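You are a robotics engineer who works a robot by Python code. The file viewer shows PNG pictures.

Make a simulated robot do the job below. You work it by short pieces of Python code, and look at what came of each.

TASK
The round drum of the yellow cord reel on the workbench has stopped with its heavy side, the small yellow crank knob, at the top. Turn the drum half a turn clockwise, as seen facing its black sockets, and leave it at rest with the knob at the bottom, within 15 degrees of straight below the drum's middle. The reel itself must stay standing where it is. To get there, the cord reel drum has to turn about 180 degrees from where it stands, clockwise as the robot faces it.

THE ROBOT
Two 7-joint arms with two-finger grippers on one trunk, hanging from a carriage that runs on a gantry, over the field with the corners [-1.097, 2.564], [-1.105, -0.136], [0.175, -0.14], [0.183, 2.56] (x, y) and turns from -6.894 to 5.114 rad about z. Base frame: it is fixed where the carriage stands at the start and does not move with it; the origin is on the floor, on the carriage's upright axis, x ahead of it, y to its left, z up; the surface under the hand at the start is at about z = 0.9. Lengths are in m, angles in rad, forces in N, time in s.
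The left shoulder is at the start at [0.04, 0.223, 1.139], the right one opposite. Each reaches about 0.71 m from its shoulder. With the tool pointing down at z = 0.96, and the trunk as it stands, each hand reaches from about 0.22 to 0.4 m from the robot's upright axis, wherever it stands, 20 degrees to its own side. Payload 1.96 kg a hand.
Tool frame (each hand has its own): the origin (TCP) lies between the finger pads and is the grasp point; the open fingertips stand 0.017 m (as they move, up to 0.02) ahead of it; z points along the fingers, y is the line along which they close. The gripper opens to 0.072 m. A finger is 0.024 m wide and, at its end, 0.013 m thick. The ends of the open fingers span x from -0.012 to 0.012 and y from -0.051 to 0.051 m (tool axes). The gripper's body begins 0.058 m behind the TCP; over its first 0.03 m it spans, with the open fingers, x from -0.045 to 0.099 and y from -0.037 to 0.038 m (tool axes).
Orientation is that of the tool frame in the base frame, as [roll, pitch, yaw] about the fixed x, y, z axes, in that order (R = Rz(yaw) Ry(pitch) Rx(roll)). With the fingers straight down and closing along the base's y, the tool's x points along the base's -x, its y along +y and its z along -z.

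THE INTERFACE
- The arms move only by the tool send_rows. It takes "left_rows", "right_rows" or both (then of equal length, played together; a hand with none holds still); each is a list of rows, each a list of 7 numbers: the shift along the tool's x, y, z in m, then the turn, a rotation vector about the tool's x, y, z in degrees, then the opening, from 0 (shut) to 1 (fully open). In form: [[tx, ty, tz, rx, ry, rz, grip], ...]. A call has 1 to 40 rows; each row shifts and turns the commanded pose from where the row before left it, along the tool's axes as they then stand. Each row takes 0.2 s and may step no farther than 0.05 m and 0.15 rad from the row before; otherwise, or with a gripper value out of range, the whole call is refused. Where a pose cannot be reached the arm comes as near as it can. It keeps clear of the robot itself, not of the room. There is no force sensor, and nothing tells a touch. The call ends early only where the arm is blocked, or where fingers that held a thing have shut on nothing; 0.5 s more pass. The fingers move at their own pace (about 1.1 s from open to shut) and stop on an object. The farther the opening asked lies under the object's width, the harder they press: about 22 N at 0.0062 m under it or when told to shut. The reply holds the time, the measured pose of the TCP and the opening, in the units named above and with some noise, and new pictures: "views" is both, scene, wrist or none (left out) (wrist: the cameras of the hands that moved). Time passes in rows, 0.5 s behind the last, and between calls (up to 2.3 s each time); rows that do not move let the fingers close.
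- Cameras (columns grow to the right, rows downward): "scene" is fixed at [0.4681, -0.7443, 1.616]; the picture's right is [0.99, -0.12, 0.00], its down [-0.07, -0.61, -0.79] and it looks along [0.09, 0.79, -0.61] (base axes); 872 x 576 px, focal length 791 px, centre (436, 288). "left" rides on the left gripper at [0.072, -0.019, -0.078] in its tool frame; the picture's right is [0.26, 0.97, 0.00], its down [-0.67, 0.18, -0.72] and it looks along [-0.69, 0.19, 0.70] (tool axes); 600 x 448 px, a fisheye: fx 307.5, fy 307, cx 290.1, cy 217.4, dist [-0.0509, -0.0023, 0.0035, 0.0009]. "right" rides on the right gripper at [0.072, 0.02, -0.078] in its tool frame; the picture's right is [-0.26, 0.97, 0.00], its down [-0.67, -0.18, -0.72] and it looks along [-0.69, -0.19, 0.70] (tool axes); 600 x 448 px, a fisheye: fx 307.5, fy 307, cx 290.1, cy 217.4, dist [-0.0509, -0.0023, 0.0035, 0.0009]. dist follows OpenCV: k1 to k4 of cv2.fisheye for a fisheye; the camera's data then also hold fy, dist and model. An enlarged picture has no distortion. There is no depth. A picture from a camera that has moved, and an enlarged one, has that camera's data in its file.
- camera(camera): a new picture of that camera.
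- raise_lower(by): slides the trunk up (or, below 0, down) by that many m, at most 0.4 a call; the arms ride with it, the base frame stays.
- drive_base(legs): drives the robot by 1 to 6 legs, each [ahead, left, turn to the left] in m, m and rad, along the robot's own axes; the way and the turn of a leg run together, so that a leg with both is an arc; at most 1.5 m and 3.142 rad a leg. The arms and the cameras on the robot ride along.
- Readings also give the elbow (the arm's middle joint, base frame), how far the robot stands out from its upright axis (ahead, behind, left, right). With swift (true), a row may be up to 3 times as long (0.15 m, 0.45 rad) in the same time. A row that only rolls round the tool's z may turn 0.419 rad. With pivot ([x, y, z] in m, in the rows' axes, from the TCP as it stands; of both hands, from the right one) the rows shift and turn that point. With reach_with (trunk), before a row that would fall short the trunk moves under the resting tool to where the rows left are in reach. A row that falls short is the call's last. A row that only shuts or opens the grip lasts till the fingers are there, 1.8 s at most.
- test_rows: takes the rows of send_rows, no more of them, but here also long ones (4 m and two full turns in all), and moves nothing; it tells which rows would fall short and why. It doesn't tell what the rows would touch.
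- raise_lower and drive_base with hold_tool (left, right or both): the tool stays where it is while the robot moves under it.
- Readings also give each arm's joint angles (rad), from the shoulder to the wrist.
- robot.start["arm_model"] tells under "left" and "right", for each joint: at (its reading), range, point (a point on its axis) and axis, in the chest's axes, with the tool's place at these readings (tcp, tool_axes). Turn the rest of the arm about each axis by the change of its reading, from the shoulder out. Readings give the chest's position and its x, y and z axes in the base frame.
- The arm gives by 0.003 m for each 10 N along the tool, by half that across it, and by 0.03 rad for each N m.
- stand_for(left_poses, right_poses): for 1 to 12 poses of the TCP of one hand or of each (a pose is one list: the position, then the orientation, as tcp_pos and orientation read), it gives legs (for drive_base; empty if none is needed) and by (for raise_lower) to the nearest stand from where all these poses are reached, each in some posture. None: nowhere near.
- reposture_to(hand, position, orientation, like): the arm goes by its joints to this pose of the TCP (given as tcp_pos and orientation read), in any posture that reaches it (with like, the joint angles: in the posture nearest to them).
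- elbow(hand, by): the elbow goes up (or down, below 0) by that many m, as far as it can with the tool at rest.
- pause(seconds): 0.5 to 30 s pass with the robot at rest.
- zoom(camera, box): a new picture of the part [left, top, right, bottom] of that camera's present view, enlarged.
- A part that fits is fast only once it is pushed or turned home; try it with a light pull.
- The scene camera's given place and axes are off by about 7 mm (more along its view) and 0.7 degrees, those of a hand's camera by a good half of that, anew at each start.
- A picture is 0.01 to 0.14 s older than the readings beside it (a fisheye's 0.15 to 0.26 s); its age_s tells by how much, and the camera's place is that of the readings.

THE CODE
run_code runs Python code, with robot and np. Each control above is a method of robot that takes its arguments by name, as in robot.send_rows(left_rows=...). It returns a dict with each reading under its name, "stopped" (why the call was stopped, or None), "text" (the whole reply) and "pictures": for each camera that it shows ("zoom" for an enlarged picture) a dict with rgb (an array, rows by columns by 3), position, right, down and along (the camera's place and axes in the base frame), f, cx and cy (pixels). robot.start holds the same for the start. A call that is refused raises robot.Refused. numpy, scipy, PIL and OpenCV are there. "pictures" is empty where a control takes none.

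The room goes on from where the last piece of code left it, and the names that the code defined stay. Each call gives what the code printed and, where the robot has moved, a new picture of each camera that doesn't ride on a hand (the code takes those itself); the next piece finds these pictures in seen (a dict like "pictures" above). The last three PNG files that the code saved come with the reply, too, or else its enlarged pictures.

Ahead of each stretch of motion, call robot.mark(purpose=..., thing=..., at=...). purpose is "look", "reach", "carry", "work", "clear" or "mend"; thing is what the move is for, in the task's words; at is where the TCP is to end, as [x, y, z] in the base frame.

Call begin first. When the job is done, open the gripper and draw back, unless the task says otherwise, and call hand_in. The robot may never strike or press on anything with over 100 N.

Request:
begin()

```text
The code runs in /workdir/runs/start0.
t: 0.0
left_tcp_pos: [0.3661, 0.0213, 1.2272]
left_orientation: [3.141, -0.001, 3.141]
left_width: 0.072
left_joint angles: [2.847, -0.213, 0.609, 1.21, 0.52, -1.569, 0.12]
left_elbow: [0.1379, 0.1528, 1.3714]
right_tcp_pos: [0.3661, -0.3554, 1.3041]
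right_orientation: [-3.141, 0.0, 3.141]
right_width: 0.0721
right_joint angles: [2.913, 0.176, -0.335, 1.044, -0.337, -1.836, -0.042]
right_elbow: [0.1204, -0.2771, 1.3807]
trunk travel left (down, up): [-0.542, 0.298]
robot x, y, heading: [-0.0012, 0.0026, -0.002]
stands out: [0.413, 0.094, 0.283, 0.407]
chest position: [-0.0016, -0.0006, 1.1382]
chest axes: [[1.0, 0.0, 0.0], [0.0, 1.0, 0.0], [0.0, 0.0, 1.0]]
at 0 s; pictures: scene
```

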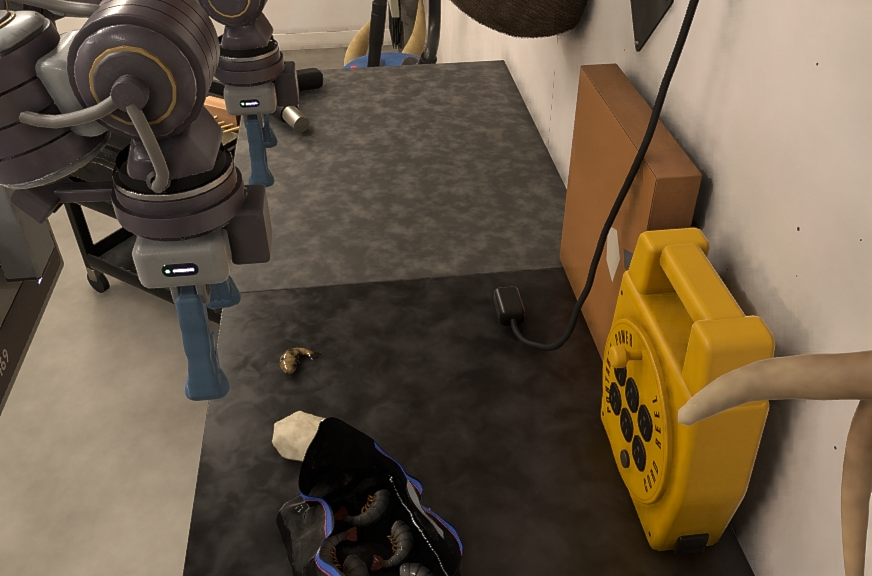

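```python
from PIL import Image
import json
print(robot.start.keys())
print(robot.start['arm_model'])
z=robot.zoom(camera='scene',box=[560,200,800,570])
print(z['text'])
Image.fromarray(z['pictures']['zoom']['rgb']).save('z.png')
for c in ['left','right']:
    r=robot.camera(camera=c); print(r['text']); Image.fromarray(r['pictures'][c]['rgb']).save(c+'.png')
    print({k:v for k,v in r['pictures'][c].items() if k!='rgb'})
```

```text
dict_keys(['stopped', 'text', 't', 'left_tcp_pos', 'left_orientation', 'left_width', 'left_joint angles', 'left_elbow', 'right_tcp_pos', 'right_orientation', 'right_width', 'right_joint angles', 'right_elbow', 'trunk travel left (down, up)', 'robot x, y, heading', 'stands out', 'chest position', 'chest axes', 'pictures', 'arm_model'])
{'left': {'at': [2.84593, -0.21293, 0.60895, 1.20986, 0.52063, -1.56888, 0.12025], 'range': [[-1.15192, 2.96706], [-0.40143, 2.56563], [-2.56563, 2.56563], [0.03491, 2.51327], [-1.46608, 1.46608], [-2.00713, 2.00713], [-3.00197, 3.00197]], 'point': [[0.04, 0.1579, 0.0], [0.04, 0.2227, 0.0], [0.0623, 0.2062, 0.0731], [0.135, 0.1521, 0.2338], [0.2986, 0.0301, 0.2612], [0.3675, 0.0218, 0.2611], [0.3675, 0.0218, 0.2061]], 'axis': [[0.0, -1.0, 0.0], [-0.9566, 0.0, 0.2915], [-0.2849, 0.2113, -0.935], [0.5978, 0.8017, -0.0009], [0.0019, -0.0003, 1.0], [-0.1199, -0.9928, 0.0], [0.0, 0.0, 1.0]], 'slides': [False, False, False, False, False, False, False], 'tcp': [0.3675, 0.0218, 0.0881], 'tool_axes': [[-1.0, -0.0001, 0.0], [-0.0001, 1.0, 0.0], [0.0, 0.0, -1.0]]}, 'right': {'at': [2.91226, 0.17645, -0.33458, 1.04388, -0.33685, -1.83661, -0.04119], 'range': [[-1.15192, 2.96706], [-0.40143, 2.56563], [-2.56563, 2.56563], [0.03491, 2.51327], [-1.46608, 1.46608], [-2.00713, 2.00713], [-3.00197, 3.00197]], 'point': [[0.04, -0.1579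, 0.0], [0.04, -0.2227, 0.0], [0.0575, -0.2364, 0.075], [0.1235, -0.2774, 0.2423], [0.299, -0.3521, 0.3197], [0.3659, -0.3549, 0.3379], [0.3659, -0.3549, 0.2829]], 'axis': [[0.0, -1.0, 0.0], [0.9738, 0.0, -0.2273], [0.2237, -0.1755, 0.9587], [0.3575, 0.9299, 0.0868], [0.2625, -0.0108, -0.9649], [-0.0411, -0.9992, 0.0], [0.0, 0.0, -1.0]], 'slides': [False, False, False, False, False, False, False], 'tcp': [0.3659, -0.3549, 0.1649], 'tool_axes': [[-1.0, -0.0001, 0.0], [-0.0001, 1.0, 0.0], [0.0, 0.0, -1.0]]}}
1.56 times; it has an f, cx and cy of its own
taken
{'position': array([0.2964, 0.0022, 1.3054]), 'right': array([-2.630e-01,  9.649e-01, -9.000e-04]), 'down': array([0.673 , 0.1841, 0.7164]), 'along': array([ 0.6913,  0.1878, -0.6977]), 'f': 307.5, 'cx': 290.1, 'cy': 217.4, 'fy': 307.0, 'dist': array([-0.0509, -0.0023,  0.0035,  0.0009]), 'model': 'fisheye', 'age_s': 0.231}
taken
{'position': array([ 0.2947, -0.3359,  1.3822]), 'right': array([ 0.2616,  0.9652, -0.0013]), 'down': array([ 0.6751, -0.182 ,  0.7149]), 'along': array([ 0.6897, -0.1879, -0.6992]), 'f': 307.5, 'cx': 290.1, 'cy': 217.4, 'fy': 307.0, 'dist': array([-0.0509, -0.0023,  0.0035,  0.0009]), 'model': 'fisheye', 'age_s': 0.221}
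at 0 s; pictures: z.png, left.png, right.png
```

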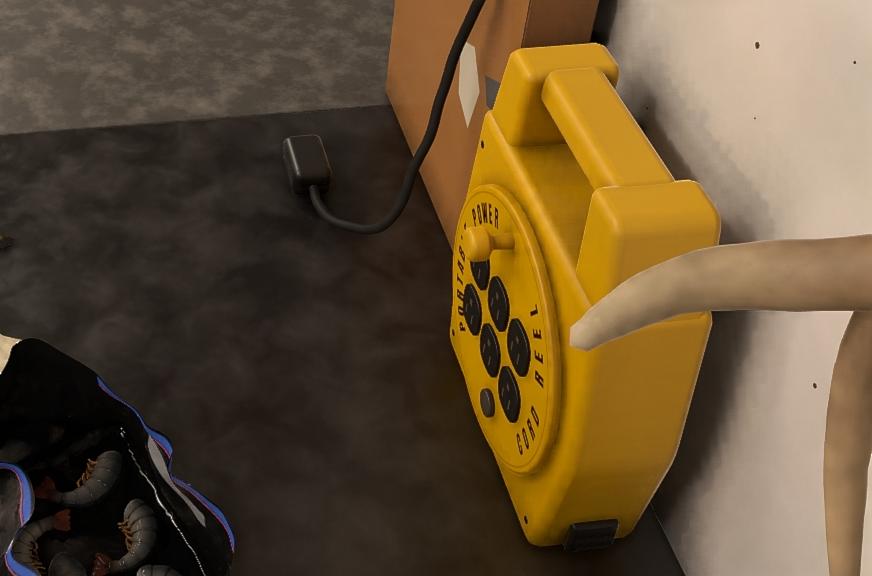

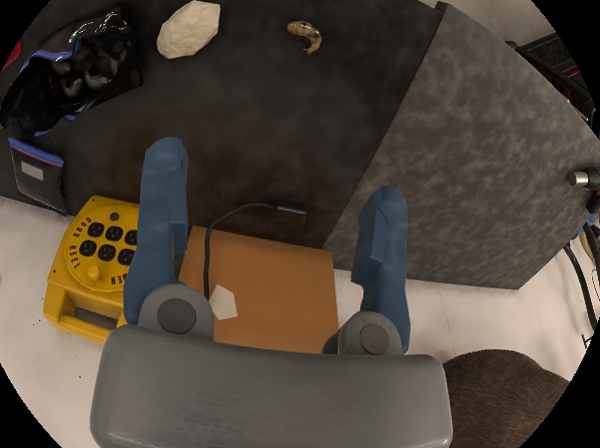

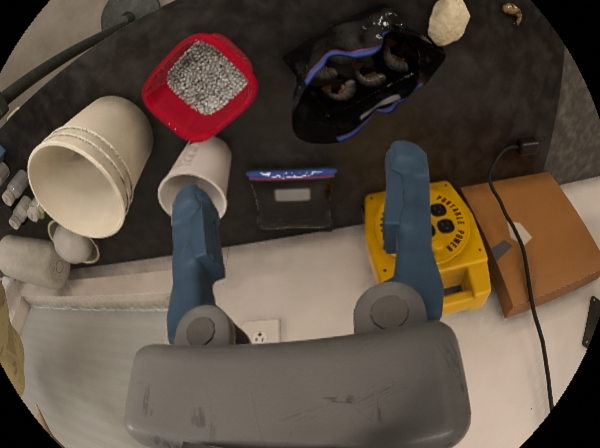

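```python
P={}
def Z(cam,box,name):
    z=robot.zoom(camera=cam,box=box); p=z['pictures']['zoom']; P[name]=p
    Image.fromarray(p['rgb']).save(name+'.png'); print(name,z['text'],p['rgb'].shape,{k:v for k,v in p.items() if k!='rgb'})
    return p
Z('scene',[560,300,720,520],'s1')
Z('left',[30,180,190,350],'l1')
Z('right',[350,170,510,330],'r1')
print({k:v for k,v in robot.start['pictures']['scene'].items() if k!='rgb'})
```

```text
s1 2.62 times; it has an f, cx and cy of its own (576, 872, 3) {'position': array([ 0.4681, -0.7443,  1.616 ]), 'right': array([ 0.9932, -0.1167,  0.    ]), 'down': array([-0.0715, -0.6083, -0.7905]), 'along': array([ 0.0922,  0.7851, -0.6125]), 'f': 2071.7, 'cx': -98.1, 'cy': -31.4, 'age_s': 0.069}
l1 1.88 times; it has an f, cx and cy of its own (600, 600, 3) {'position': array([0.2964, 0.0022, 1.3054]), 'right': array([-2.630e-01,  9.649e-01, -9.000e-04]), 'down': array([0.673 , 0.1841, 0.7164]), 'along': array([ 0.6913,  0.1878, -0.6977]), 'f': 576.9, 'cx': 797.0, 'cy': 147.1, 'age_s': 0.231}
r1 2.50 times; it has an f, cx and cy of its own (600, 600, 3) {'position': array([ 0.2947, -0.3359,  1.3822]), 'right': array([ 0.2616,  0.9652, -0.0013]), 'down': array([ 0.6751, -0.182 ,  0.7149]), 'along': array([ 0.6897, -0.1879, -0.6992]), 'f': 769.2, 'cx': -152.8, 'cy': 183.0, 'age_s': 0.221}
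{'position': array([ 0.4681, -0.7443,  1.616 ]), 'right': array([ 0.9932, -0.1167,  0.    ]), 'down': array([-0.0715, -0.6083, -0.7905]), 'along': array([ 0.0922,  0.7851, -0.6125]), 'f': 791.3, 'cx': 436.0, 'cy': 288.0, 'age_s': 0.069}
at 0 s; pictures: s1.png, l1.png, r1.png
```

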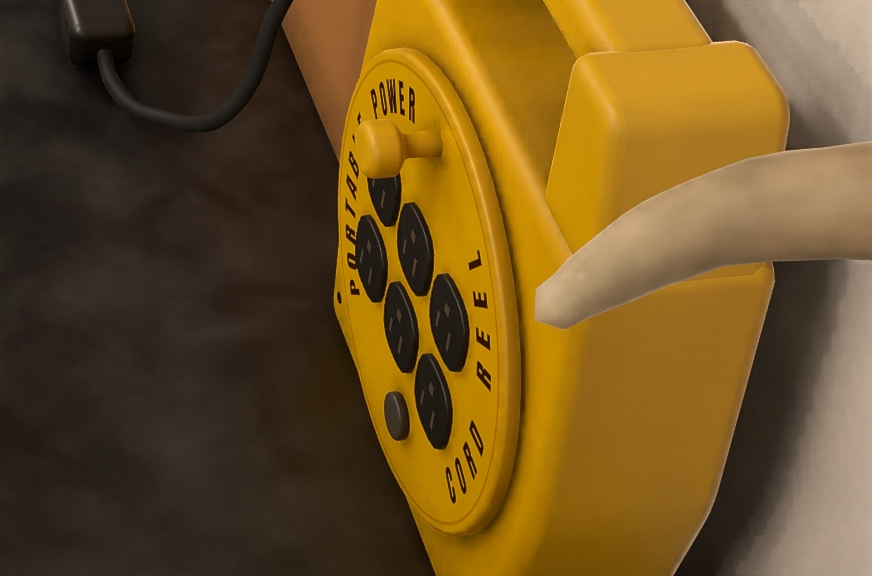

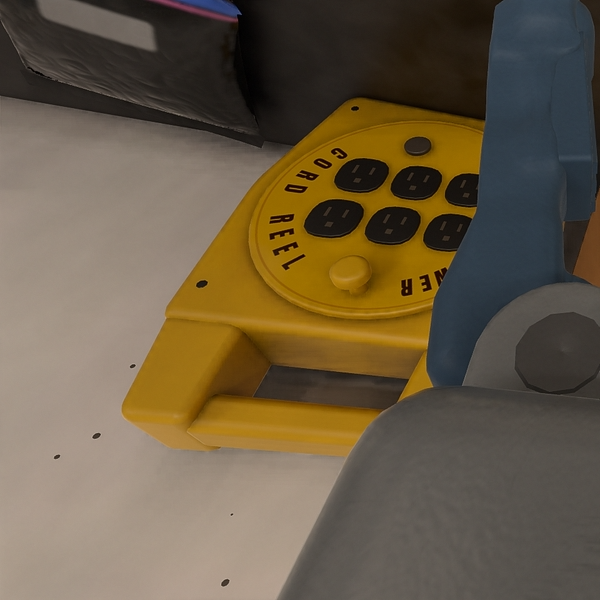

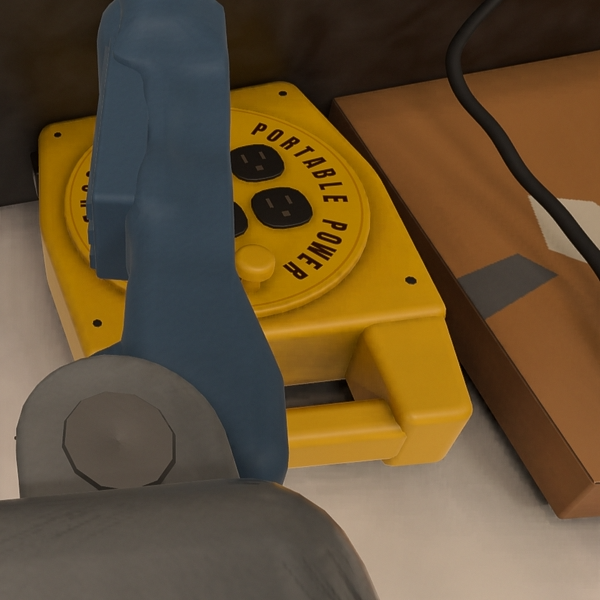

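```python
def ray(p,u,v):
    d=p['along']+p['right']*(u-p['cx'])/p['f']+p['down']*(v-p['cy'])/p['f']
    return np.array(p['position']),d/np.linalg.norm(d)
def proj(p,X):
    d=np.array(X)-p['position']; z=d@p['along']
    return np.array([p['cx']+p['f']*(d@p['right'])/z,p['cy']+p['f']*(d@p['down'])/z])
def tri(obs):
    A=np.zeros((3,3));b=np.zeros(3);R=[]
    for n,u,v in obs:
        o,d=ray(P[n],u,v);M=np.eye(3)-np.outer(d,d);A+=M;b+=M@o;R.append((o,M))
    X=np.linalg.solve(A,b)
    return X,[round(float(np.linalg.norm(M@(X-o))),4) for o,M in R]
np.set_printoptions(precision=4,suppress=True)
print('knob top',tri([('s1',367,149),('l1',349,270),('r1',255,260)]))
print('knob top lr',tri([('l1',349,270),('r1',255,260)]))
print('knob base',tri([('s1',439,143),('l1',354,288),('r1',255,285)]))
print('screw TR',tri([('l1',201.5,284),('r1',96.5,323)]))
print('screw BR',tri([('l1',354.5,108),('r1',57.5,134)]))
print('screw BL',tri([('s1',339,298),('r1',283,93)]))
print('button',tri([('s1',393,416),('l1',417.5,145)]))
print('sock up-mid',tri([('s1',413,249),('l1',393,224)]))
print('sock lo-mid',tri([('s1',398,327),('l1',416,182)]))
print('sock up-R',tri([('s1',446,323),('l1',334,217)]))
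print('sock lo-R',tri([('s1',431,402),('l1',362,174)]))
print('sock lo-L',tri([('s1',369,258),('r1',254,162)]))
Z('scene',[595,330,675,390],'s2')
Z('left',[60,220,130,290],'l2')
Z('right',[400,190,480,270],'r2')
```

```text
knob top (array([ 0.7042, -0.2   ,  1.0933]), [0.0024, 0.0027, 0.0041])
knob top lr (array([ 0.6974, -0.1985,  1.0974]), [0.002, 0.002])
knob base (array([ 0.7293, -0.2006,  1.0942]), [0.0041, 0.0049, 0.0067])
screw TR (array([ 0.7293, -0.2917,  1.1042]), [0.0018, 0.0018])
screw BR (array([ 0.7272, -0.2833,  0.9298]), [0.0026, 0.0026])
screw BL (array([ 0.7456, -0.1108,  0.9143]), [0.0021, 0.0021])
button (array([ 0.7282, -0.2202,  0.9577]), [0.0025, 0.0025])
sock up-mid (array([ 0.7297, -0.2044,  1.0374]), [0.002, 0.002])
sock lo-mid (array([ 0.7295, -0.2059,  0.995 ]), [0.002, 0.002])
sock up-R (array([ 0.7292, -0.2445,  1.0391]), [0.002, 0.002])
sock lo-R (array([ 0.7297, -0.2458,  0.9959]), [0.0024, 0.0024])
sock lo-L (array([ 0.7344, -0.1587,  0.9898]), [0.0016, 0.0016])
s2 9.60 times; it has an f, cx and cy of its own (576, 872, 3) {'position': array([ 0.4681, -0.7443,  1.616 ]), 'right': array([ 0.9932, -0.1167,  0.    ]), 'down': array([-0.0715, -0.6083, -0.7905]), 'along': array([ 0.0922,  0.7851, -0.6125]), 'f': 7596.2, 'cx': -1474.4, 'cy': -403.2, 'age_s': 0.069}
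l2 4.63 times; it has an f, cx and cy of its own (600, 600, 3) {'position': array([0.2964, 0.0022, 1.3054]), 'right': array([-0.263 ,  0.9649, -0.0009]), 'down': array([0.673 , 0.1841, 0.7164]), 'along': array([ 0.6913,  0.1878, -0.6977]), 'f': 1422.6, 'cx': 1429.9, 'cy': 67.2, 'age_s': 0.231}
r2 5.36 times; it has an f, cx and cy of its own (600, 600, 3) {'position': array([ 0.2947, -0.3359,  1.3822]), 'right': array([ 0.2616,  0.9652, -0.0013]), 'down': array([ 0.6751, -0.182 ,  0.7149]), 'along': array([ 0.6897, -0.1879, -0.6992]), 'f': 1647.8, 'cx': -620.1, 'cy': 217.8, 'age_s': 0.221}
at 0 s; pictures: s2.png, l2.png, r2.png
```

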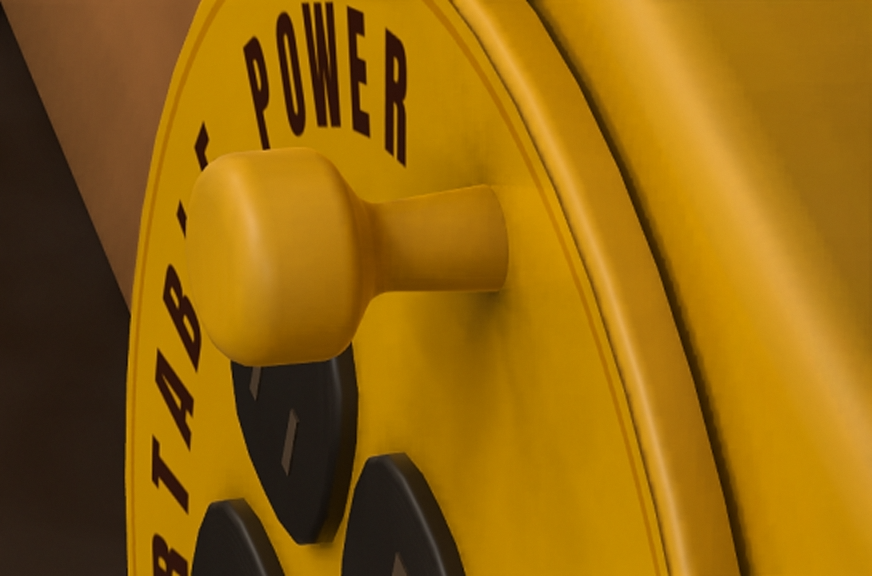

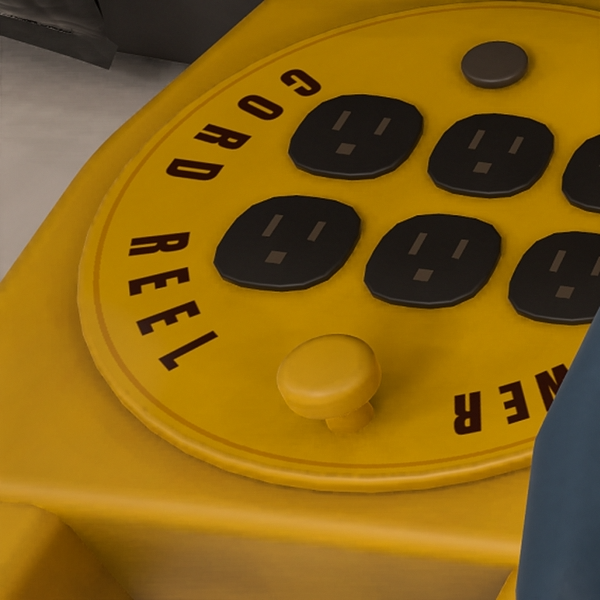

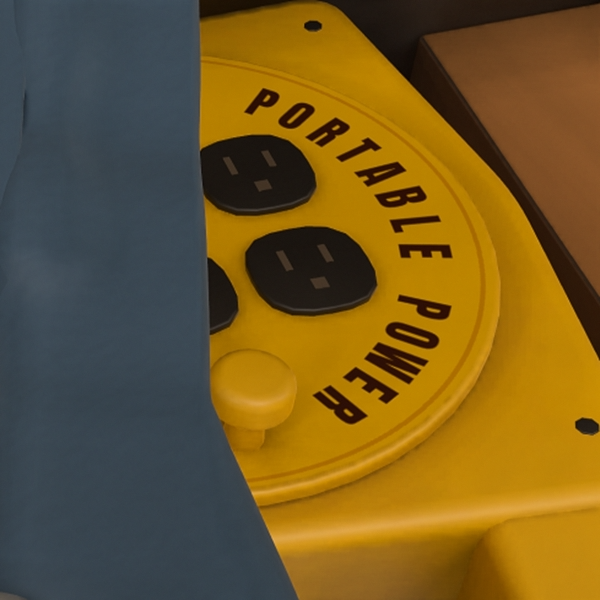

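```python
Z('scene',[250,390,500,576],'sb')
Z('left',[0,0,160,150],'lb')
Z('right',[275,0,475,160],'rb')
```

```text
sb 3.10 times; it has an f, cx and cy of its own (576, 872, 3) {'position': array([ 0.4681, -0.7443,  1.616 ]), 'right': array([ 0.9932, -0.1167,  0.    ]), 'down': array([-0.0715, -0.6083, -0.7905]), 'along': array([ 0.0922,  0.7851, -0.6125]), 'f': 2450.4, 'cx': 624.9, 'cy': -315.9, 'age_s': 0.069}
lb 1.03 times; it has an f, cx and cy of its own (600, 600, 3) {'position': array([0.2964, 0.0022, 1.3054]), 'right': array([-0.263 ,  0.9649, -0.0009]), 'down': array([0.673 , 0.1841, 0.7164]), 'along': array([ 0.6913,  0.1878, -0.6977]), 'f': 315.2, 'cx': 675.9, 'cy': 675.9, 'age_s': 0.231}
rb 1.92 times; it has an f, cx and cy of its own (600, 600, 3) {'position': array([ 0.2947, -0.3359,  1.3822]), 'right': array([ 0.2616,  0.9652, -0.0013]), 'down': array([ 0.6751, -0.182 ,  0.7149]), 'along': array([ 0.6897, -0.1879, -0.6992]), 'f': 591.1, 'cx': 36.2, 'cy': 687.8, 'age_s': 0.221}
at 0 s; pictures: sb.png, lb.png, rb.png
```

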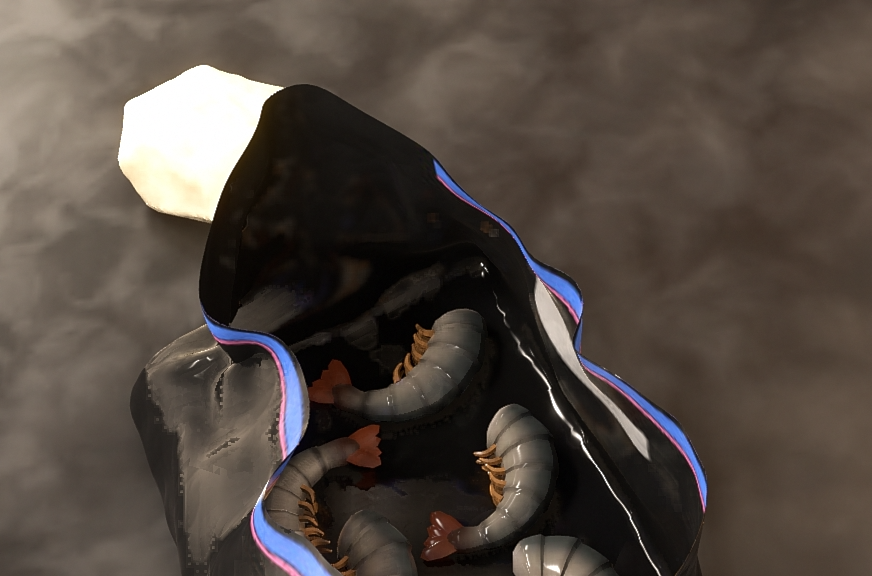

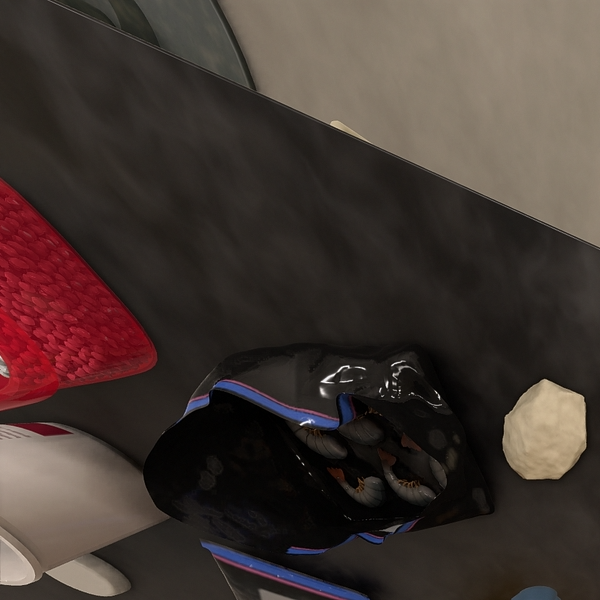

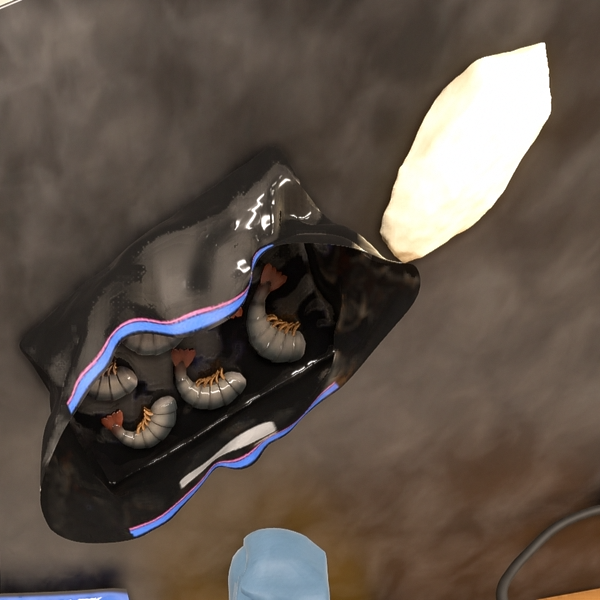

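```python
print('bag left tip',tri([('sb',297,86),('rb',417,268)]))
print('bag stripe far start',tri([('sb',436,162),('rb',337,384)]))
print('bag stripe far end',tri([('sb',705,505),('rb',131,533),('lb',287,551)]))
print('bag stripe near start',tri([('sb',205,315),('rb',272,246)]))
print('bag right tip',tri([('lb',145,480),('rb',48,525)]))
print('bag bottom corner',tri([('lb',415,345),('rb',272,147)]))
print('shrimp tail',tri([('sb',330,382),('rb',272,277)]))
print('rock',tri([('sb',195,140),('lb',545,430),('rb',465,150)]))
def onz(p,u,v,z):
    o,d=ray(p,u,v); return o+d*(z-o[2])/d[2]
S=robot.start['pictures']['scene'];P['S']=S
for uv in [(184,570),(222,310),(655,550),(715,545),(730,530),(560,268),(510,305)]: print(uv,onz(S,*uv,0.9))
print('reel bottom corner R',tri([('S',654,549),('l1',352,97),('r1',44,126)]))
print('reel top corner R',tri([('s1',585,55),('l1',124,412)]))
Z('right',[100,100,360,260],'rc')
Z('right',[0,260,200,448],'rd')
```

```text
bag left tip (array([ 0.4219, -0.1477,  0.9821]), [0.0021, 0.0021])
bag stripe far start (array([ 0.47  , -0.1897,  0.9875]), [0.0008, 0.0008])
bag stripe far end (array([ 0.5361, -0.334 ,  0.9959]), [0.0037, 0.0045, 0.0046])
bag stripe near start (array([ 0.392 , -0.2234,  0.962 ]), [0.0015, 0.0015])
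bag right tip (array([ 0.4837, -0.3826,  1.0274]), [0.0109, 0.0109])
bag bottom corner (array([ 0.3526, -0.2118,  0.92  ]), [0.0023, 0.0023])
shrimp tail (array([ 0.4272, -0.2038,  0.8931]), [0.0004, 0.0004])
rock (array([ 0.3822, -0.1069,  0.9201]), [0.0028, 0.0013, 0.0039])
(184, 570) [ 0.2683 -0.2595  0.9   ]
(222, 310) [0.2668 0.1582 0.9   ]
(655, 550) [ 0.7493 -0.2927  0.9   ]
(715, 545) [ 0.8134 -0.2942  0.9   ]
(730, 530) [ 0.8363 -0.2785  0.9   ]
(560, 268) [0.7698 0.2009 0.9   ]
(510, 305) [0.6769 0.1214 0.9   ]
reel bottom corner R (array([ 0.7412, -0.2953,  0.9066]), [0.0047, 0.0062, 0.0053])
reel top corner R (array([ 0.7353, -0.2783,  1.1895]), [0.0083, 0.0083])
rc 1.88 times; it has an f, cx and cy of its own (600, 600, 3) {'position': array([ 0.2947, -0.3359,  1.3822]), 'right': array([ 0.2616,  0.9652, -0.0013]), 'down': array([ 0.6751, -0.182 ,  0.7149]), 'along': array([ 0.6897, -0.1879, -0.6992]), 'f': 579.1, 'cx': 457.0, 'cy': 393.2, 'age_s': 0.221}
rd 0.98 times; it has an f, cx and cy of its own (600, 600, 3) {'position': array([ 0.2947, -0.3359,  1.3822]), 'right': array([ 0.2616,  0.9652, -0.0013]), 'down': array([ 0.6751, -0.182 ,  0.7149]), 'along': array([ 0.6897, -0.1879, -0.6992]), 'f': 300.1, 'cx': 643.2, 'cy': -43.6, 'age_s': 0.221}
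at 0 s; pictures: rc.png, rd.png
```

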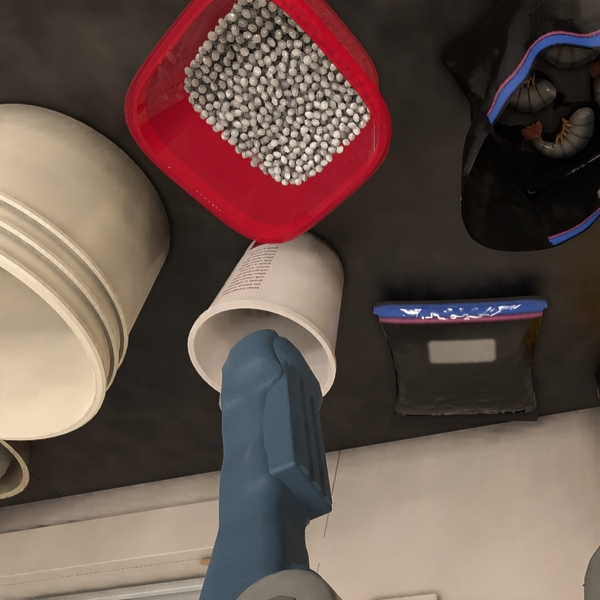

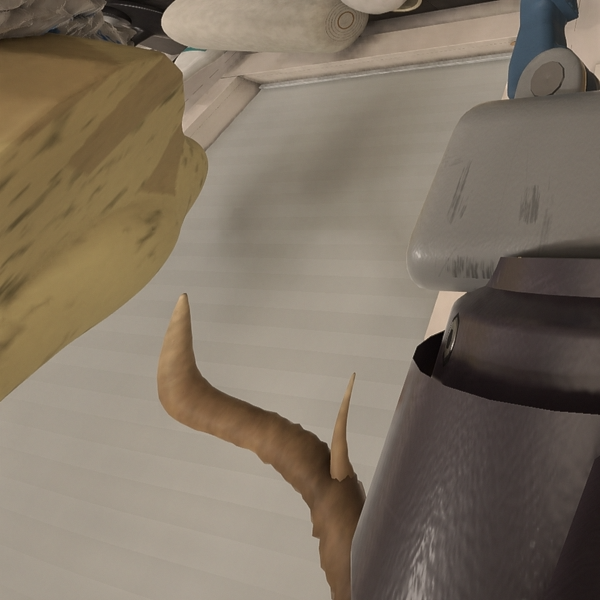

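```python
from scipy.spatial.transform import Rotation as Ro, Slerp
from scipy.optimize import least_squares
print('antler',tri([('S',680,415),('rd',354,373)]),tri([('S',680,415),('rd',184,294)]))
def Rof(o): return Ro.from_euler('xyz',o).as_matrix()
def Rx(a): return Ro.from_rotvec([np.radians(a),0,0]).as_matrix()
def R0(t):
    t=np.radians(t); return np.array([[np.sin(t),0,-np.cos(t)],[0,1,0],[np.cos(t),0,np.sin(t)]]).T
def rows_from(p,R,poses):
    rows=[]
    for q,Q,g in poses:
        rows.append([*map(float,R.T@(q-p)),*map(float,np.degrees(Ro.from_matrix(R.T@Q).as_rotvec())),float(g)]); p,R=q,Q
    return rows
C=np.array([0.707,-0.204,1.016]);Rk=0.075
def crank(th,roll,tilt,back=0.008):
    R=Rx(roll)@R0(tilt); k=C+Rx(th)@np.array([0,0,Rk]); return k-back*R[:,2],R
p0=np.array(robot.start['right_tcp_pos']);Rr=Rof(robot.start['right_orientation'])
for sh in [(0.12,0.05,0),(0.12,0,0),(0.15,0.05,0)]:
  for r0,r1 in [(0,180),(-12,168)]:
    poses=[]
    p,R=crank(0,r0,-10,0.08);poses.append((p-sh,R,0.6))
    for s in np.linspace(0,1,19):
        p,R=crank(180*s,r0+(r1-r0)*s,-10+45*min(1,s*2));poses.append((p-sh,R,0.3))
    print(sh,r0,r1,robot.test_rows(right_rows=rows_from(p0,Rr,poses))['text'])
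```

```text
antler (array([ 0.5571, -0.594 ,  1.4406]), [0.0036, 0.0036]) (array([ 0.5097, -0.6387,  1.4366]), [0.0533, 0.0533])
(0.12, 0.05, 0) 0 180 every row is in reach
(0.12, 0.05, 0) -12 168 every row is in reach
(0.12, 0, 0) 0 180 every row is in reach
(0.12, 0, 0) -12 168 every row is in reach
(0.15, 0.05, 0) 0 180 every row is in reach
(0.15, 0.05, 0) -12 168 every row is in reach
at 0 s; pictures: scene
```

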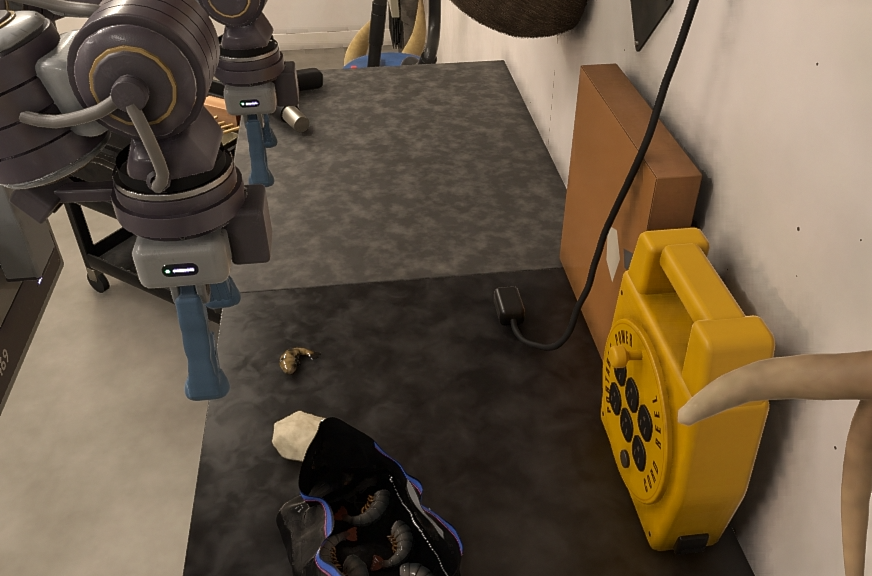

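```python
M=robot.start['arm_model']['right']
lo,hi=np.array(M['range']).T
def fk(q,chest):
    R=np.eye(3);t=np.zeros(3);pts=[]
    for i in range(7):
        a=np.array(M['axis'][i]);a/=np.linalg.norm(a);p=np.array(M['point'][i])
        pts.append(R@p+t+chest)
        Ri=Ro.from_rotvec(a*(q[i]-M['at'][i])).as_matrix()
        t=t+R@(p-Ri@p);R=R@Ri
    return R@np.array(M['tcp'])+t+chest,R@np.array(M['tool_axes']).T,np.array(pts)
def ik(p,R,q0,chest):
    def f(q):
        a,A,_=fk(q,chest); return np.r_[(a-p)*100,Ro.from_matrix(A@R.T).as_rotvec()*20,(q-q0)*0.2]
    r=least_squares(f,np.clip(q0,lo+.021,hi-.021),bounds=(lo+.02,hi-.02)); return r.x,np.abs(r.fun[:6]).max()
rim=np.array([[0.392,-0.223,0.97],[0.422,-0.148,0.985],[0.47,-0.19,0.99],[0.536,-0.334,0.997],[0.5,-0.39,1.01]])
rimd=np.concatenate([np.linspace(rim[i],rim[i+1],15) for i in range(4)])
def clear(pts,p):
    seg=np.concatenate([np.linspace(a,b,12) for a,b in [(pts[3],pts[4]),(pts[4],pts[5]),(pts[5],p)]])
    return np.linalg.norm(seg[:,None]-rimd[None],axis=2).min()
for sh in [np.array([0.12,0.04,0]),np.array([0.15,0.04,0])]:
    chest=np.array(robot.start['chest position'])+sh
    q=np.array(robot.start['right_joint angles'])
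    pa,Ra=crank(0,0,-10,0.08)
    sl=Slerp([0,1],Ro.from_matrix([Rr,Ra]))
    for s in np.linspace(0,1,15)[1:]:
        q,e=ik(p0+sh+(pa-p0-sh)*s,sl(s).as_matrix(),q,chest)
    print('pre',q,e,fk(q,chest)[2][3:6])
    for s in np.linspace(0,1,19):
        p,R=crank(180*s,170*s,-10+50*min(1,s*2));q,e=ik(p,R,q,chest);pts=fk(q,chest)[2]
        if round(s*18)%2==0: print(round(180*s),np.round(q,2),round(e,3),np.round(pts[3],2),np.round(pts[4],2),np.round(pts[5],2),round(clear(pts,p),3),'cam',np.round(p+R@[0.1,0.02,-0.09],3))
```

```text
pre [ 2.5923 -0.3794 -0.3805  2.1573 -0.3662  0.9096  0.1923] 0.0018047304489605584 [[ 0.3087 -0.0964  1.3344]
 [ 0.4252 -0.1935  1.1953]
 [ 0.4578 -0.204   1.1349]]
0 [ 2.41 -0.3  -0.35  1.82 -0.2   0.78  0.29] 0.001 [ 0.35 -0.12  1.31] [ 0.49 -0.19  1.18] [ 0.53 -0.2   1.12] 0.139 cam [ 0.593 -0.184  1.01 ]
20 [ 2.32 -0.1  -0.28  1.8  -0.22  1.06  0.41] 0.0 [ 0.37 -0.17  1.3 ] [ 0.49 -0.22  1.14] [ 0.53 -0.23  1.08] 0.097 cam [ 0.611 -0.178  0.997]
40 [ 2.22  0.17 -0.05  1.74 -0.14  1.26  0.47] 0.001 [ 0.38 -0.23  1.27] [ 0.5  -0.24  1.1 ] [ 0.53 -0.23  1.04] 0.064 cam [ 0.632 -0.164  0.992]
60 [ 2.05  0.44  0.3   1.65 -0.09  1.4   0.46] 0.001 [ 0.38 -0.29  1.23] [ 0.51 -0.24  1.07] [ 0.54 -0.21  1.01] 0.058 cam [ 0.657 -0.149  0.998]
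80 [ 1.77  0.61  0.77  1.54 -0.07  1.5   0.41] 0.001 [ 0.38 -0.32  1.16] [ 0.52 -0.22  1.04] [ 0.56 -0.18  1.  ] 0.059 cam [ 0.683 -0.139  1.014]
100 [ 1.5   0.69  1.23  1.49 -0.08  1.5   0.37] 0.001 [ 0.37 -0.33  1.11] [ 0.52 -0.21  1.03] [ 0.57 -0.16  1.01] 0.054 cam [ 0.696 -0.14   1.034]
120 [ 1.23  0.73  1.66  1.52 -0.05  1.42  0.39] 0.001 [ 0.36 -0.34  1.07] [ 0.52 -0.21  1.03] [ 0.57 -0.16  1.02] 0.047 cam [ 0.696 -0.149  1.052]
140 [0.95 0.67 2.12 1.54 0.05 1.34 0.42] 0.001 [ 0.35 -0.33  1.02] [ 0.52 -0.21  1.03] [ 0.57 -0.17  1.04] 0.039 cam [ 0.696 -0.162  1.067]
160 [0.75 0.52 2.55 1.55 0.2  1.28 0.48] 0.002 [ 0.33 -0.3   0.98] [ 0.52 -0.22  1.03] [ 0.57 -0.17  1.05] 0.033 cam [ 0.696 -0.18   1.077]
180 [0.88 0.57 2.55 1.48 0.83 1.06 1.28] 0.002 [ 0.35 -0.31  1.01] [ 0.53 -0.24  1.07] [ 0.57 -0.18  1.06] 0.066 cam [ 0.696 -0.199  1.082]
pre [ 2.6543 -0.3814 -0.3922  2.2884 -0.4703  0.965   0.0827] 0.0019962890163447685 [[ 0.3262 -0.0961  1.3434]
 [ 0.4288 -0.1993  1.1978]
 [ 0.4578 -0.204   1.1349]]
0 [ 2.48 -0.3  -0.33  1.97 -0.24  0.85  0.24] 0.002 [ 0.36 -0.11  1.32] [ 0.49 -0.19  1.18] [ 0.53 -0.2   1.12] 0.139 cam [ 0.593 -0.184  1.01 ]
20 [ 2.38 -0.12 -0.31  1.95 -0.33  1.14  0.33] 0.0 [ 0.39 -0.16  1.31] [ 0.5  -0.23  1.15] [ 0.53 -0.23  1.08] 0.097 cam [ 0.611 -0.178  0.997]
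40 [ 2.28  0.16 -0.12  1.89 -0.3   1.35  0.38] 0.001 [ 0.4  -0.23  1.28] [ 0.5  -0.24  1.1 ] [ 0.53 -0.23  1.04] 0.064 cam [ 0.632 -0.164  0.992]
60 [ 2.11  0.44  0.19  1.8  -0.29  1.49  0.34] 0.001 [ 0.41 -0.29  1.24] [ 0.51 -0.24  1.07] [ 0.54 -0.21  1.01] 0.057 cam [ 0.657 -0.149  0.998]
80 [ 1.84  0.63  0.62  1.7  -0.33  1.6   0.26] 0.001 [ 0.41 -0.32  1.18] [ 0.52 -0.23  1.03] [ 0.56 -0.18  1.  ] 0.052 cam [ 0.683 -0.139  1.014]
100 [ 1.55  0.74  1.07  1.65 -0.4   1.59  0.17] 0.001 [ 0.4  -0.34  1.12] [ 0.53 -0.22  1.02] [ 0.57 -0.16  1.01] 0.044 cam [ 0.696 -0.14   1.034]
120 [ 1.22  0.79  1.56  1.67 -0.42  1.5   0.12] 0.002 [ 0.38 -0.35  1.07] [ 0.52 -0.21  1.01] [ 0.57 -0.16  1.02] 0.031 cam [ 0.696 -0.149  1.052]
140 [ 0.84  0.71  2.12  1.69 -0.36  1.41  0.08] 0.002 [ 0.36 -0.33  1.01] [ 0.52 -0.2   1.01] [ 0.57 -0.17  1.04] 0.018 cam [ 0.696 -0.162  1.067]
160 [ 0.6   0.48  2.55  1.71 -0.35  1.35 -0.02] 0.24 [ 0.34 -0.29  0.96] [ 0.51 -0.19  1.01] [ 0.57 -0.17  1.05] 0.009 cam [ 0.696 -0.18   1.077]
180 [ 0.6   0.31  2.55  1.7  -0.73  1.4  -0.2 ] 2.207 [ 0.35 -0.25  0.94] [ 0.51 -0.14  1.01] [ 0.56 -0.15  1.05] 0.006 cam [ 0.696 -0.199  1.082]
at 0 s; pictures: none, as the robot has not moved
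```

```python
def Rt(pitch,yaw,roll):
    return Ro.from_euler('ZYX',[yaw,pitch,roll],degrees=True).as_matrix()@R0(0)
def crank2(th,pitch,yaw,roll,back=0.008):
    R=Rt(pitch,yaw,roll); k=C+Rx(th)@np.array([0,0,Rk]); return k-back*R[:,2],R
def sim(sh,pit,yaw,rol,verbose=False):
    sh=np.array(sh);chest=np.array(robot.start['chest position'])+sh
    q=np.array(robot.start['right_joint angles'])
    pa,Ra=crank2(0,pit[0],yaw[0],rol[0],0.07)
    sl=Slerp([0,1],Ro.from_matrix([Rr,Ra]));E=0;cl=9
    for s in np.linspace(0,1,12)[1:]:
        q,e=ik(p0+sh+(pa-p0-sh)*s,sl(s).as_matrix(),q,chest);E=max(E,e)
    if verbose: print('pre',q,fk(q,chest)[2][3])
    mg=9
    for s in np.linspace(0,1,13):
        I=lambda a:np.interp(s,[0,.5,1],a)
        p,R=crank2(180*s,I(pit),I(yaw),I(rol));q,e=ik(p,R,q,chest);pts=fk(q,chest)[2];E=max(E,e);c=clear(pts,p);cl=min(cl,c);mg=min(mg,(q-lo).min(),(hi-q).min())
        if verbose and round(s*12)%2==0: print(round(180*s),np.round(q,2),np.round(pts[3],2),np.round(pts[4],2),np.round(pts[5],2),round(c,3),'cam',np.round(p+R@[0.1,0.02,-0.06],3))
    print(sh,pit,yaw,rol,'err',round(E,3),'clear',round(cl,3),'margin',round(mg,2),'elbow',np.round(pts[3],2))
for sh in [(0.10,0,0),(0.14,0,0),(0.12,0.08,0),(0.14,0.15,0),(0.12,0,0.1),(0.14,0.1,0.1)]:
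    for pit,yaw,rol in [((20,20,40),(0,-15,-10),(0,80,160)),((25,25,45),(0,-10,0),(15,85,155)),((15,15,40),(-10,-25,-15),(10,85,160))]:
        sim(sh,pit,yaw,rol)
sim((0.12,0.08,0),(20,20,40),(0,-15,-10),(0,80,160),True)
```

```text
[0.1 0.  0. ] (20, 20, 40) (0, -15, -10) (0, 80, 160) err 0.004 clear 0.086 margin 0.08 elbow [ 0.38 -0.28  1.21]
[0.1 0.  0. ] (25, 25, 45) (0, -10, 0) (15, 85, 155) err 0.006 clear 0.094 margin 0.08 elbow [ 0.38 -0.27  1.24]
[0.1 0.  0. ] (15, 15, 40) (-10, -25, -15) (10, 85, 160) err 0.006 clear 0.089 margin 0.08 elbow [ 0.39 -0.27  1.2 ]
[0.14 0.   0.  ] (20, 20, 40) (0, -15, -10) (0, 80, 160) err 0.079 clear 0.086 margin 0.07 elbow [ 0.41 -0.29  1.23]
[0.14 0.   0.  ] (25, 25, 45) (0, -10, 0) (15, 85, 155) err 0.007 clear 0.094 margin 0.07 elbow [ 0.4  -0.28  1.26]
[0.14 0.   0.  ] (15, 15, 40) (-10, -25, -15) (10, 85, 160) err 1.106 clear 0.089 margin 0.08 elbow [ 0.42 -0.28  1.23]
[0.12 0.08 0.  ] (20, 20, 40) (0, -15, -10) (0, 80, 160) err 0.004 clear 0.086 margin 0.25 elbow [ 0.38 -0.26  1.22]
[0.12 0.08 0.  ] (25, 25, 45) (0, -10, 0) (15, 85, 155) err 0.006 clear 0.094 margin 0.29 elbow [ 0.37 -0.25  1.24]
[0.12 0.08 0.  ] (15, 15, 40) (-10, -25, -15) (10, 85, 160) err 0.006 clear 0.089 margin 0.11 elbow [ 0.38 -0.25  1.23]
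[0.14 0.15 0.  ] (20, 20, 40) (0, -15, -10) (0, 80, 160) err 0.004 clear 0.086 margin 0.48 elbow [ 0.36 -0.24  1.22]
[0.14 0.15 0.  ] (25, 25, 45) (0, -10, 0) (15, 85, 155) err 0.006 clear 0.094 margin 0.45 elbow [ 0.37 -0.22  1.24]
[0.14 0.15 0.  ] (15, 15, 40) (-10, -25, -15) (10, 85, 160) err 0.006 clear 0.089 margin 0.31 elbow [ 0.37 -0.23  1.23]
[0.12 0.   0.1 ] (20, 20, 40) (0, -15, -10) (0, 80, 160) err 0.007 clear 0.086 margin 0.08 elbow [ 0.41 -0.31  1.22]
[0.12 0.   0.1 ] (25, 25, 45) (0, -10, 0) (15, 85, 155) err 0.006 clear 0.094 margin 0.08 elbow [ 0.41 -0.29  1.26]
[0.12 0.   0.1 ] (15, 15, 40) (-10, -25, -15) (10, 85, 160) err 0.008 clear 0.089 margin 0.06 elbow [ 0.41 -0.29  1.23]
[0.14 0.1  0.1 ] (20, 20, 40) (0, -15, -10) (0, 80, 160) err 0.006 clear 0.086 margin 0.43 elbow [ 0.39 -0.28  1.23]
[0.14 0.1  0.1 ] (25, 25, 45) (0, -10, 0) (15, 85, 155) err 0.006 clear 0.094 margin 0.44 elbow [ 0.4  -0.26  1.26]
[0.14 0.1  0.1 ] (15, 15, 40) (-10, -25, -15) (10, 85, 160) err 0.007 clear 0.089 margin 0.27 elbow [ 0.4  -0.27  1.23]
pre [ 2.6379 -0.1946 -0.4713  2.0202 -0.5188  0.5521 -0.0228] [ 0.3047 -0.1053  1.3523]
0 [ 2.45 -0.15 -0.42  1.74 -0.4   0.5   0.09] [ 0.34 -0.12  1.32] [ 0.49 -0.2   1.2 ] [ 0.54 -0.2   1.15] 0.17 cam [ 0.609 -0.184  1.02 ]
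30 [ 2.45  0.02 -0.33  1.73 -0.26  0.49  0.46] [ 0.34 -0.16  1.32] [ 0.49 -0.22  1.19] [ 0.54 -0.23  1.14] 0.156 cam [ 0.621 -0.171  1.029]
60 [ 2.41  0.18 -0.19  1.7  -0.1   0.53  0.85] [ 0.35 -0.2   1.31] [ 0.5  -0.23  1.17] [ 0.54 -0.24  1.12] 0.129 cam [ 0.645 -0.165  1.036]
90 [2.3  0.34 0.01 1.67 0.11 0.62 1.25] [ 0.36 -0.23  1.28] [ 0.5  -0.23  1.13] [ 0.54 -0.23  1.08] 0.097 cam [ 0.672 -0.164  1.041]
120 [2.22 0.47 0.17 1.62 0.17 0.53 1.56] [ 0.36 -0.26  1.26] [ 0.51 -0.23  1.12] [ 0.55 -0.23  1.06] 0.086 cam [ 0.69  -0.172  1.052]
150 [2.12 0.52 0.37 1.57 0.31 0.45 1.94] [ 0.37 -0.26  1.24] [ 0.52 -0.21  1.11] [ 0.56 -0.21  1.05] 0.093 cam [ 0.708 -0.181  1.058]
180 [2.05 0.52 0.58 1.51 0.49 0.35 2.36] [ 0.38 -0.26  1.22] [ 0.53 -0.18  1.12] [ 0.57 -0.18  1.06] 0.116 cam [ 0.722 -0.191  1.062]
[0.12 0.08 0.  ] (20, 20, 40) (0, -15, -10) (0, 80, 160) err 0.004 clear 0.086 margin 0.25 elbow [ 0.38 -0.26  1.22]
at 0 s; pictures: none, as the robot has not moved
```

```python
robot.mark(purpose='reach',thing='crank knob of the cord reel drum',at=[0.486,-0.255,1.304])
r=robot.drive_base(legs=[[0.12,0.10,0.0]]);print(r['text']);last=r
for c in ['left','right']:
    rr=robot.camera(camera=c); P[c+'_d']=rr['pictures'][c]; Image.fromarray(rr['pictures'][c]['rgb']).save(c+'.png')
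```

```text
t: 1.6
left_tcp_pos: [0.4874, 0.1215, 1.2269]
left_orientation: [3.141, -0.001, 3.141]
left_width: 0.072
left_joint angles: [2.845, -0.213, 0.609, 1.21, 0.52, -1.569, 0.12]
left_elbow: [0.2568, 0.251, 1.3726]
right_tcp_pos: [0.4866, -0.2543, 1.3027]
right_orientation: [-3.141, 0.0, 3.141]
right_width: 0.0721
right_joint angles: [2.913, 0.176, -0.335, 1.044, -0.337, -1.836, -0.042]
right_elbow: [0.2425, -0.1789, 1.3813]
trunk travel left (down, up): [-0.542, 0.298]
robot x, y, heading: [0.121, 0.0986, -0.001]
stands out: [0.413, 0.094, 0.283, 0.406]
chest position: [0.1206, 0.0999, 1.1394]
chest axes: [[1.0, 0.0001, 0.0001], [-0.0001, 1.0, 0.0001], [-0.0001, -0.0001, 1.0]]
at 2 s; pictures: scene, left.png, right.png
```

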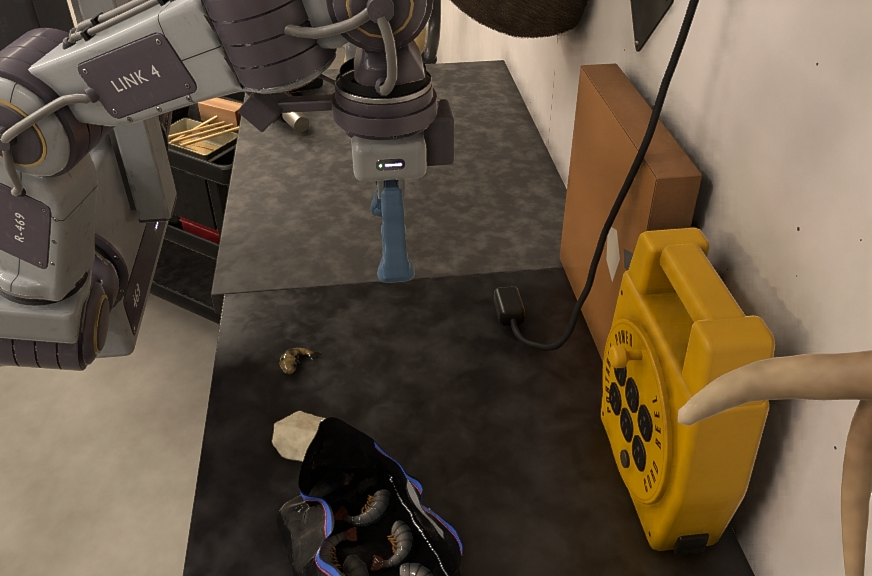

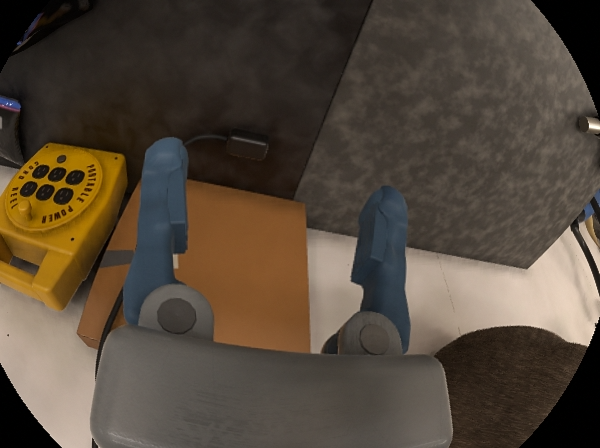

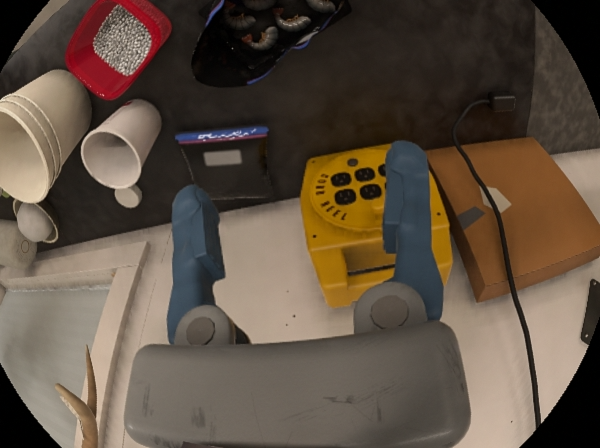

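```python
Z('left',[0,135,130,265],'l3')
Z('right',[295,135,415,255],'r3')
Z('scene',[330,150,470,295],'sf')
```

```text
l3 1.89 times; it has an f, cx and cy of its own (600, 600, 3) {'position': array([0.4166, 0.1023, 1.3051]), 'right': array([-0.2625,  0.9649,  0.0008]), 'down': array([0.6747, 0.1829, 0.715 ]), 'along': array([ 0.6898,  0.1883, -0.6991]), 'f': 581.1, 'cx': 939.4, 'cy': 359.2, 'age_s': 0.229}
r3 4.52 times; it has an f, cx and cy of its own (600, 600, 3) {'position': array([ 0.4152, -0.2373,  1.3823]), 'right': array([0.2613, 0.9652, 0.0008]), 'down': array([ 0.6752, -0.1834,  0.7145]), 'along': array([ 0.6898, -0.1861, -0.6996]), 'f': 1388.8, 'cx': -22.5, 'cy': 414.0, 'age_s': 0.219}
sf 3.97 times; it has an f, cx and cy of its own (576, 872, 3) {'position': array([ 0.4681, -0.7443,  1.616 ]), 'right': array([ 0.9932, -0.1167,  0.    ]), 'down': array([-0.0715, -0.6083, -0.7905]), 'along': array([ 0.0922,  0.7851, -0.6125]), 'f': 3143.3, 'cx': 579.0, 'cy': 548.2, 'age_s': 0.067}
at 2 s; pictures: l3.png, r3.png, sf.png
```

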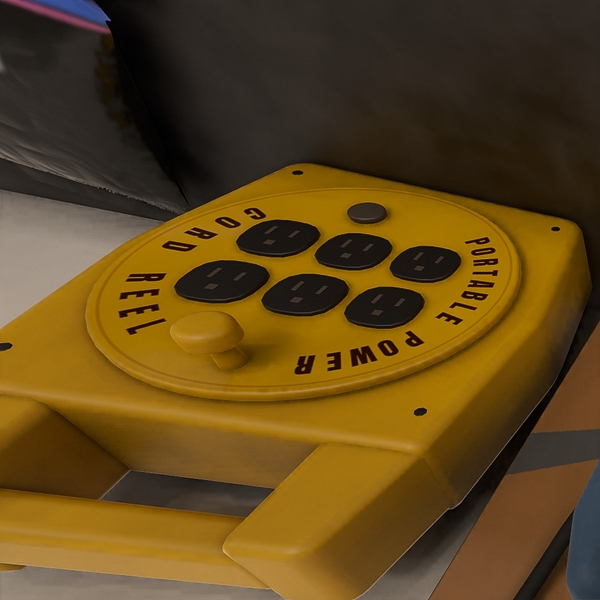

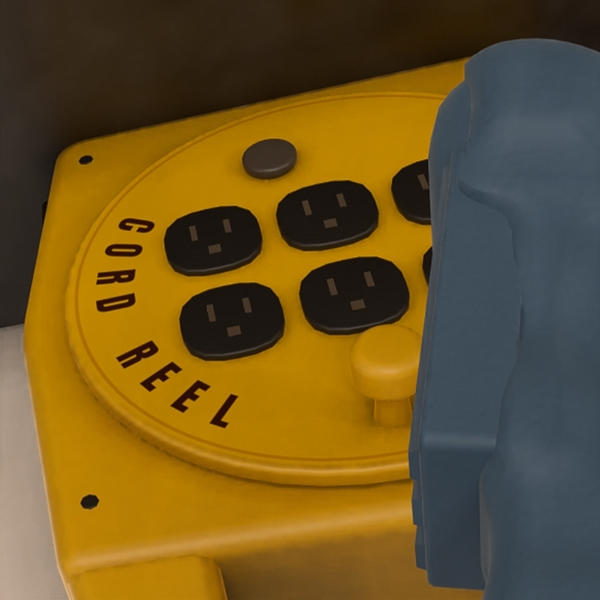

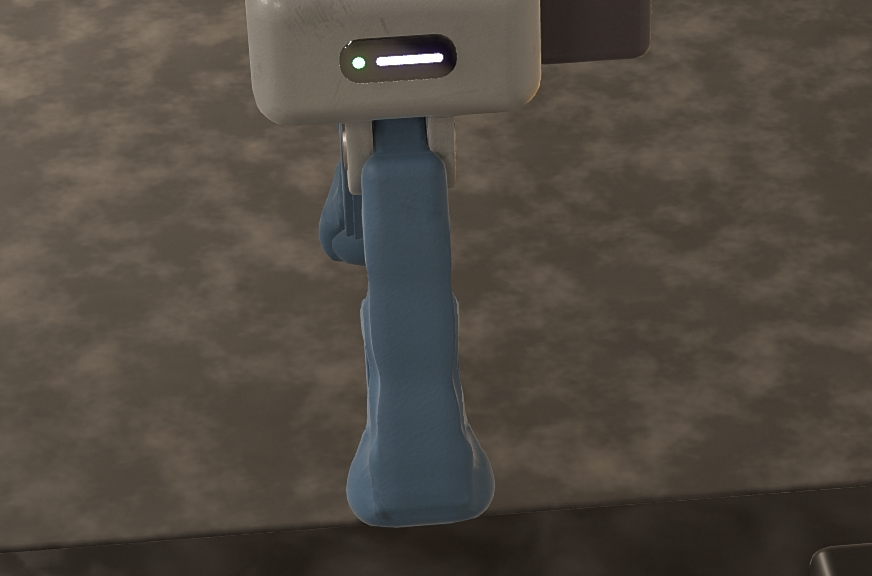

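```python
Z('scene',[595,360,675,480],'s3')
Z('right',[180,0,380,110],'rb2')
```

```text
s3 4.80 times; it has an f, cx and cy of its own (576, 872, 3) {'position': array([ 0.4681, -0.7443,  1.616 ]), 'right': array([ 0.9932, -0.1167,  0.    ]), 'down': array([-0.0715, -0.6083, -0.7905]), 'along': array([ 0.0922,  0.7851, -0.6125]), 'f': 3798.1, 'cx': -519.2, 'cy': -345.6, 'age_s': 0.067}
rb2 2.24 times; it has an f, cx and cy of its own (600, 600, 3) {'position': array([ 0.4152, -0.2373,  1.3823]), 'right': array([0.2613, 0.9652, 0.0008]), 'down': array([ 0.6752, -0.1834,  0.7145]), 'along': array([ 0.6898, -0.1861, -0.6996]), 'f': 688.7, 'cx': 333.9, 'cy': 756.8, 'age_s': 0.219}
at 2 s; pictures: s3.png, rb2.png
```

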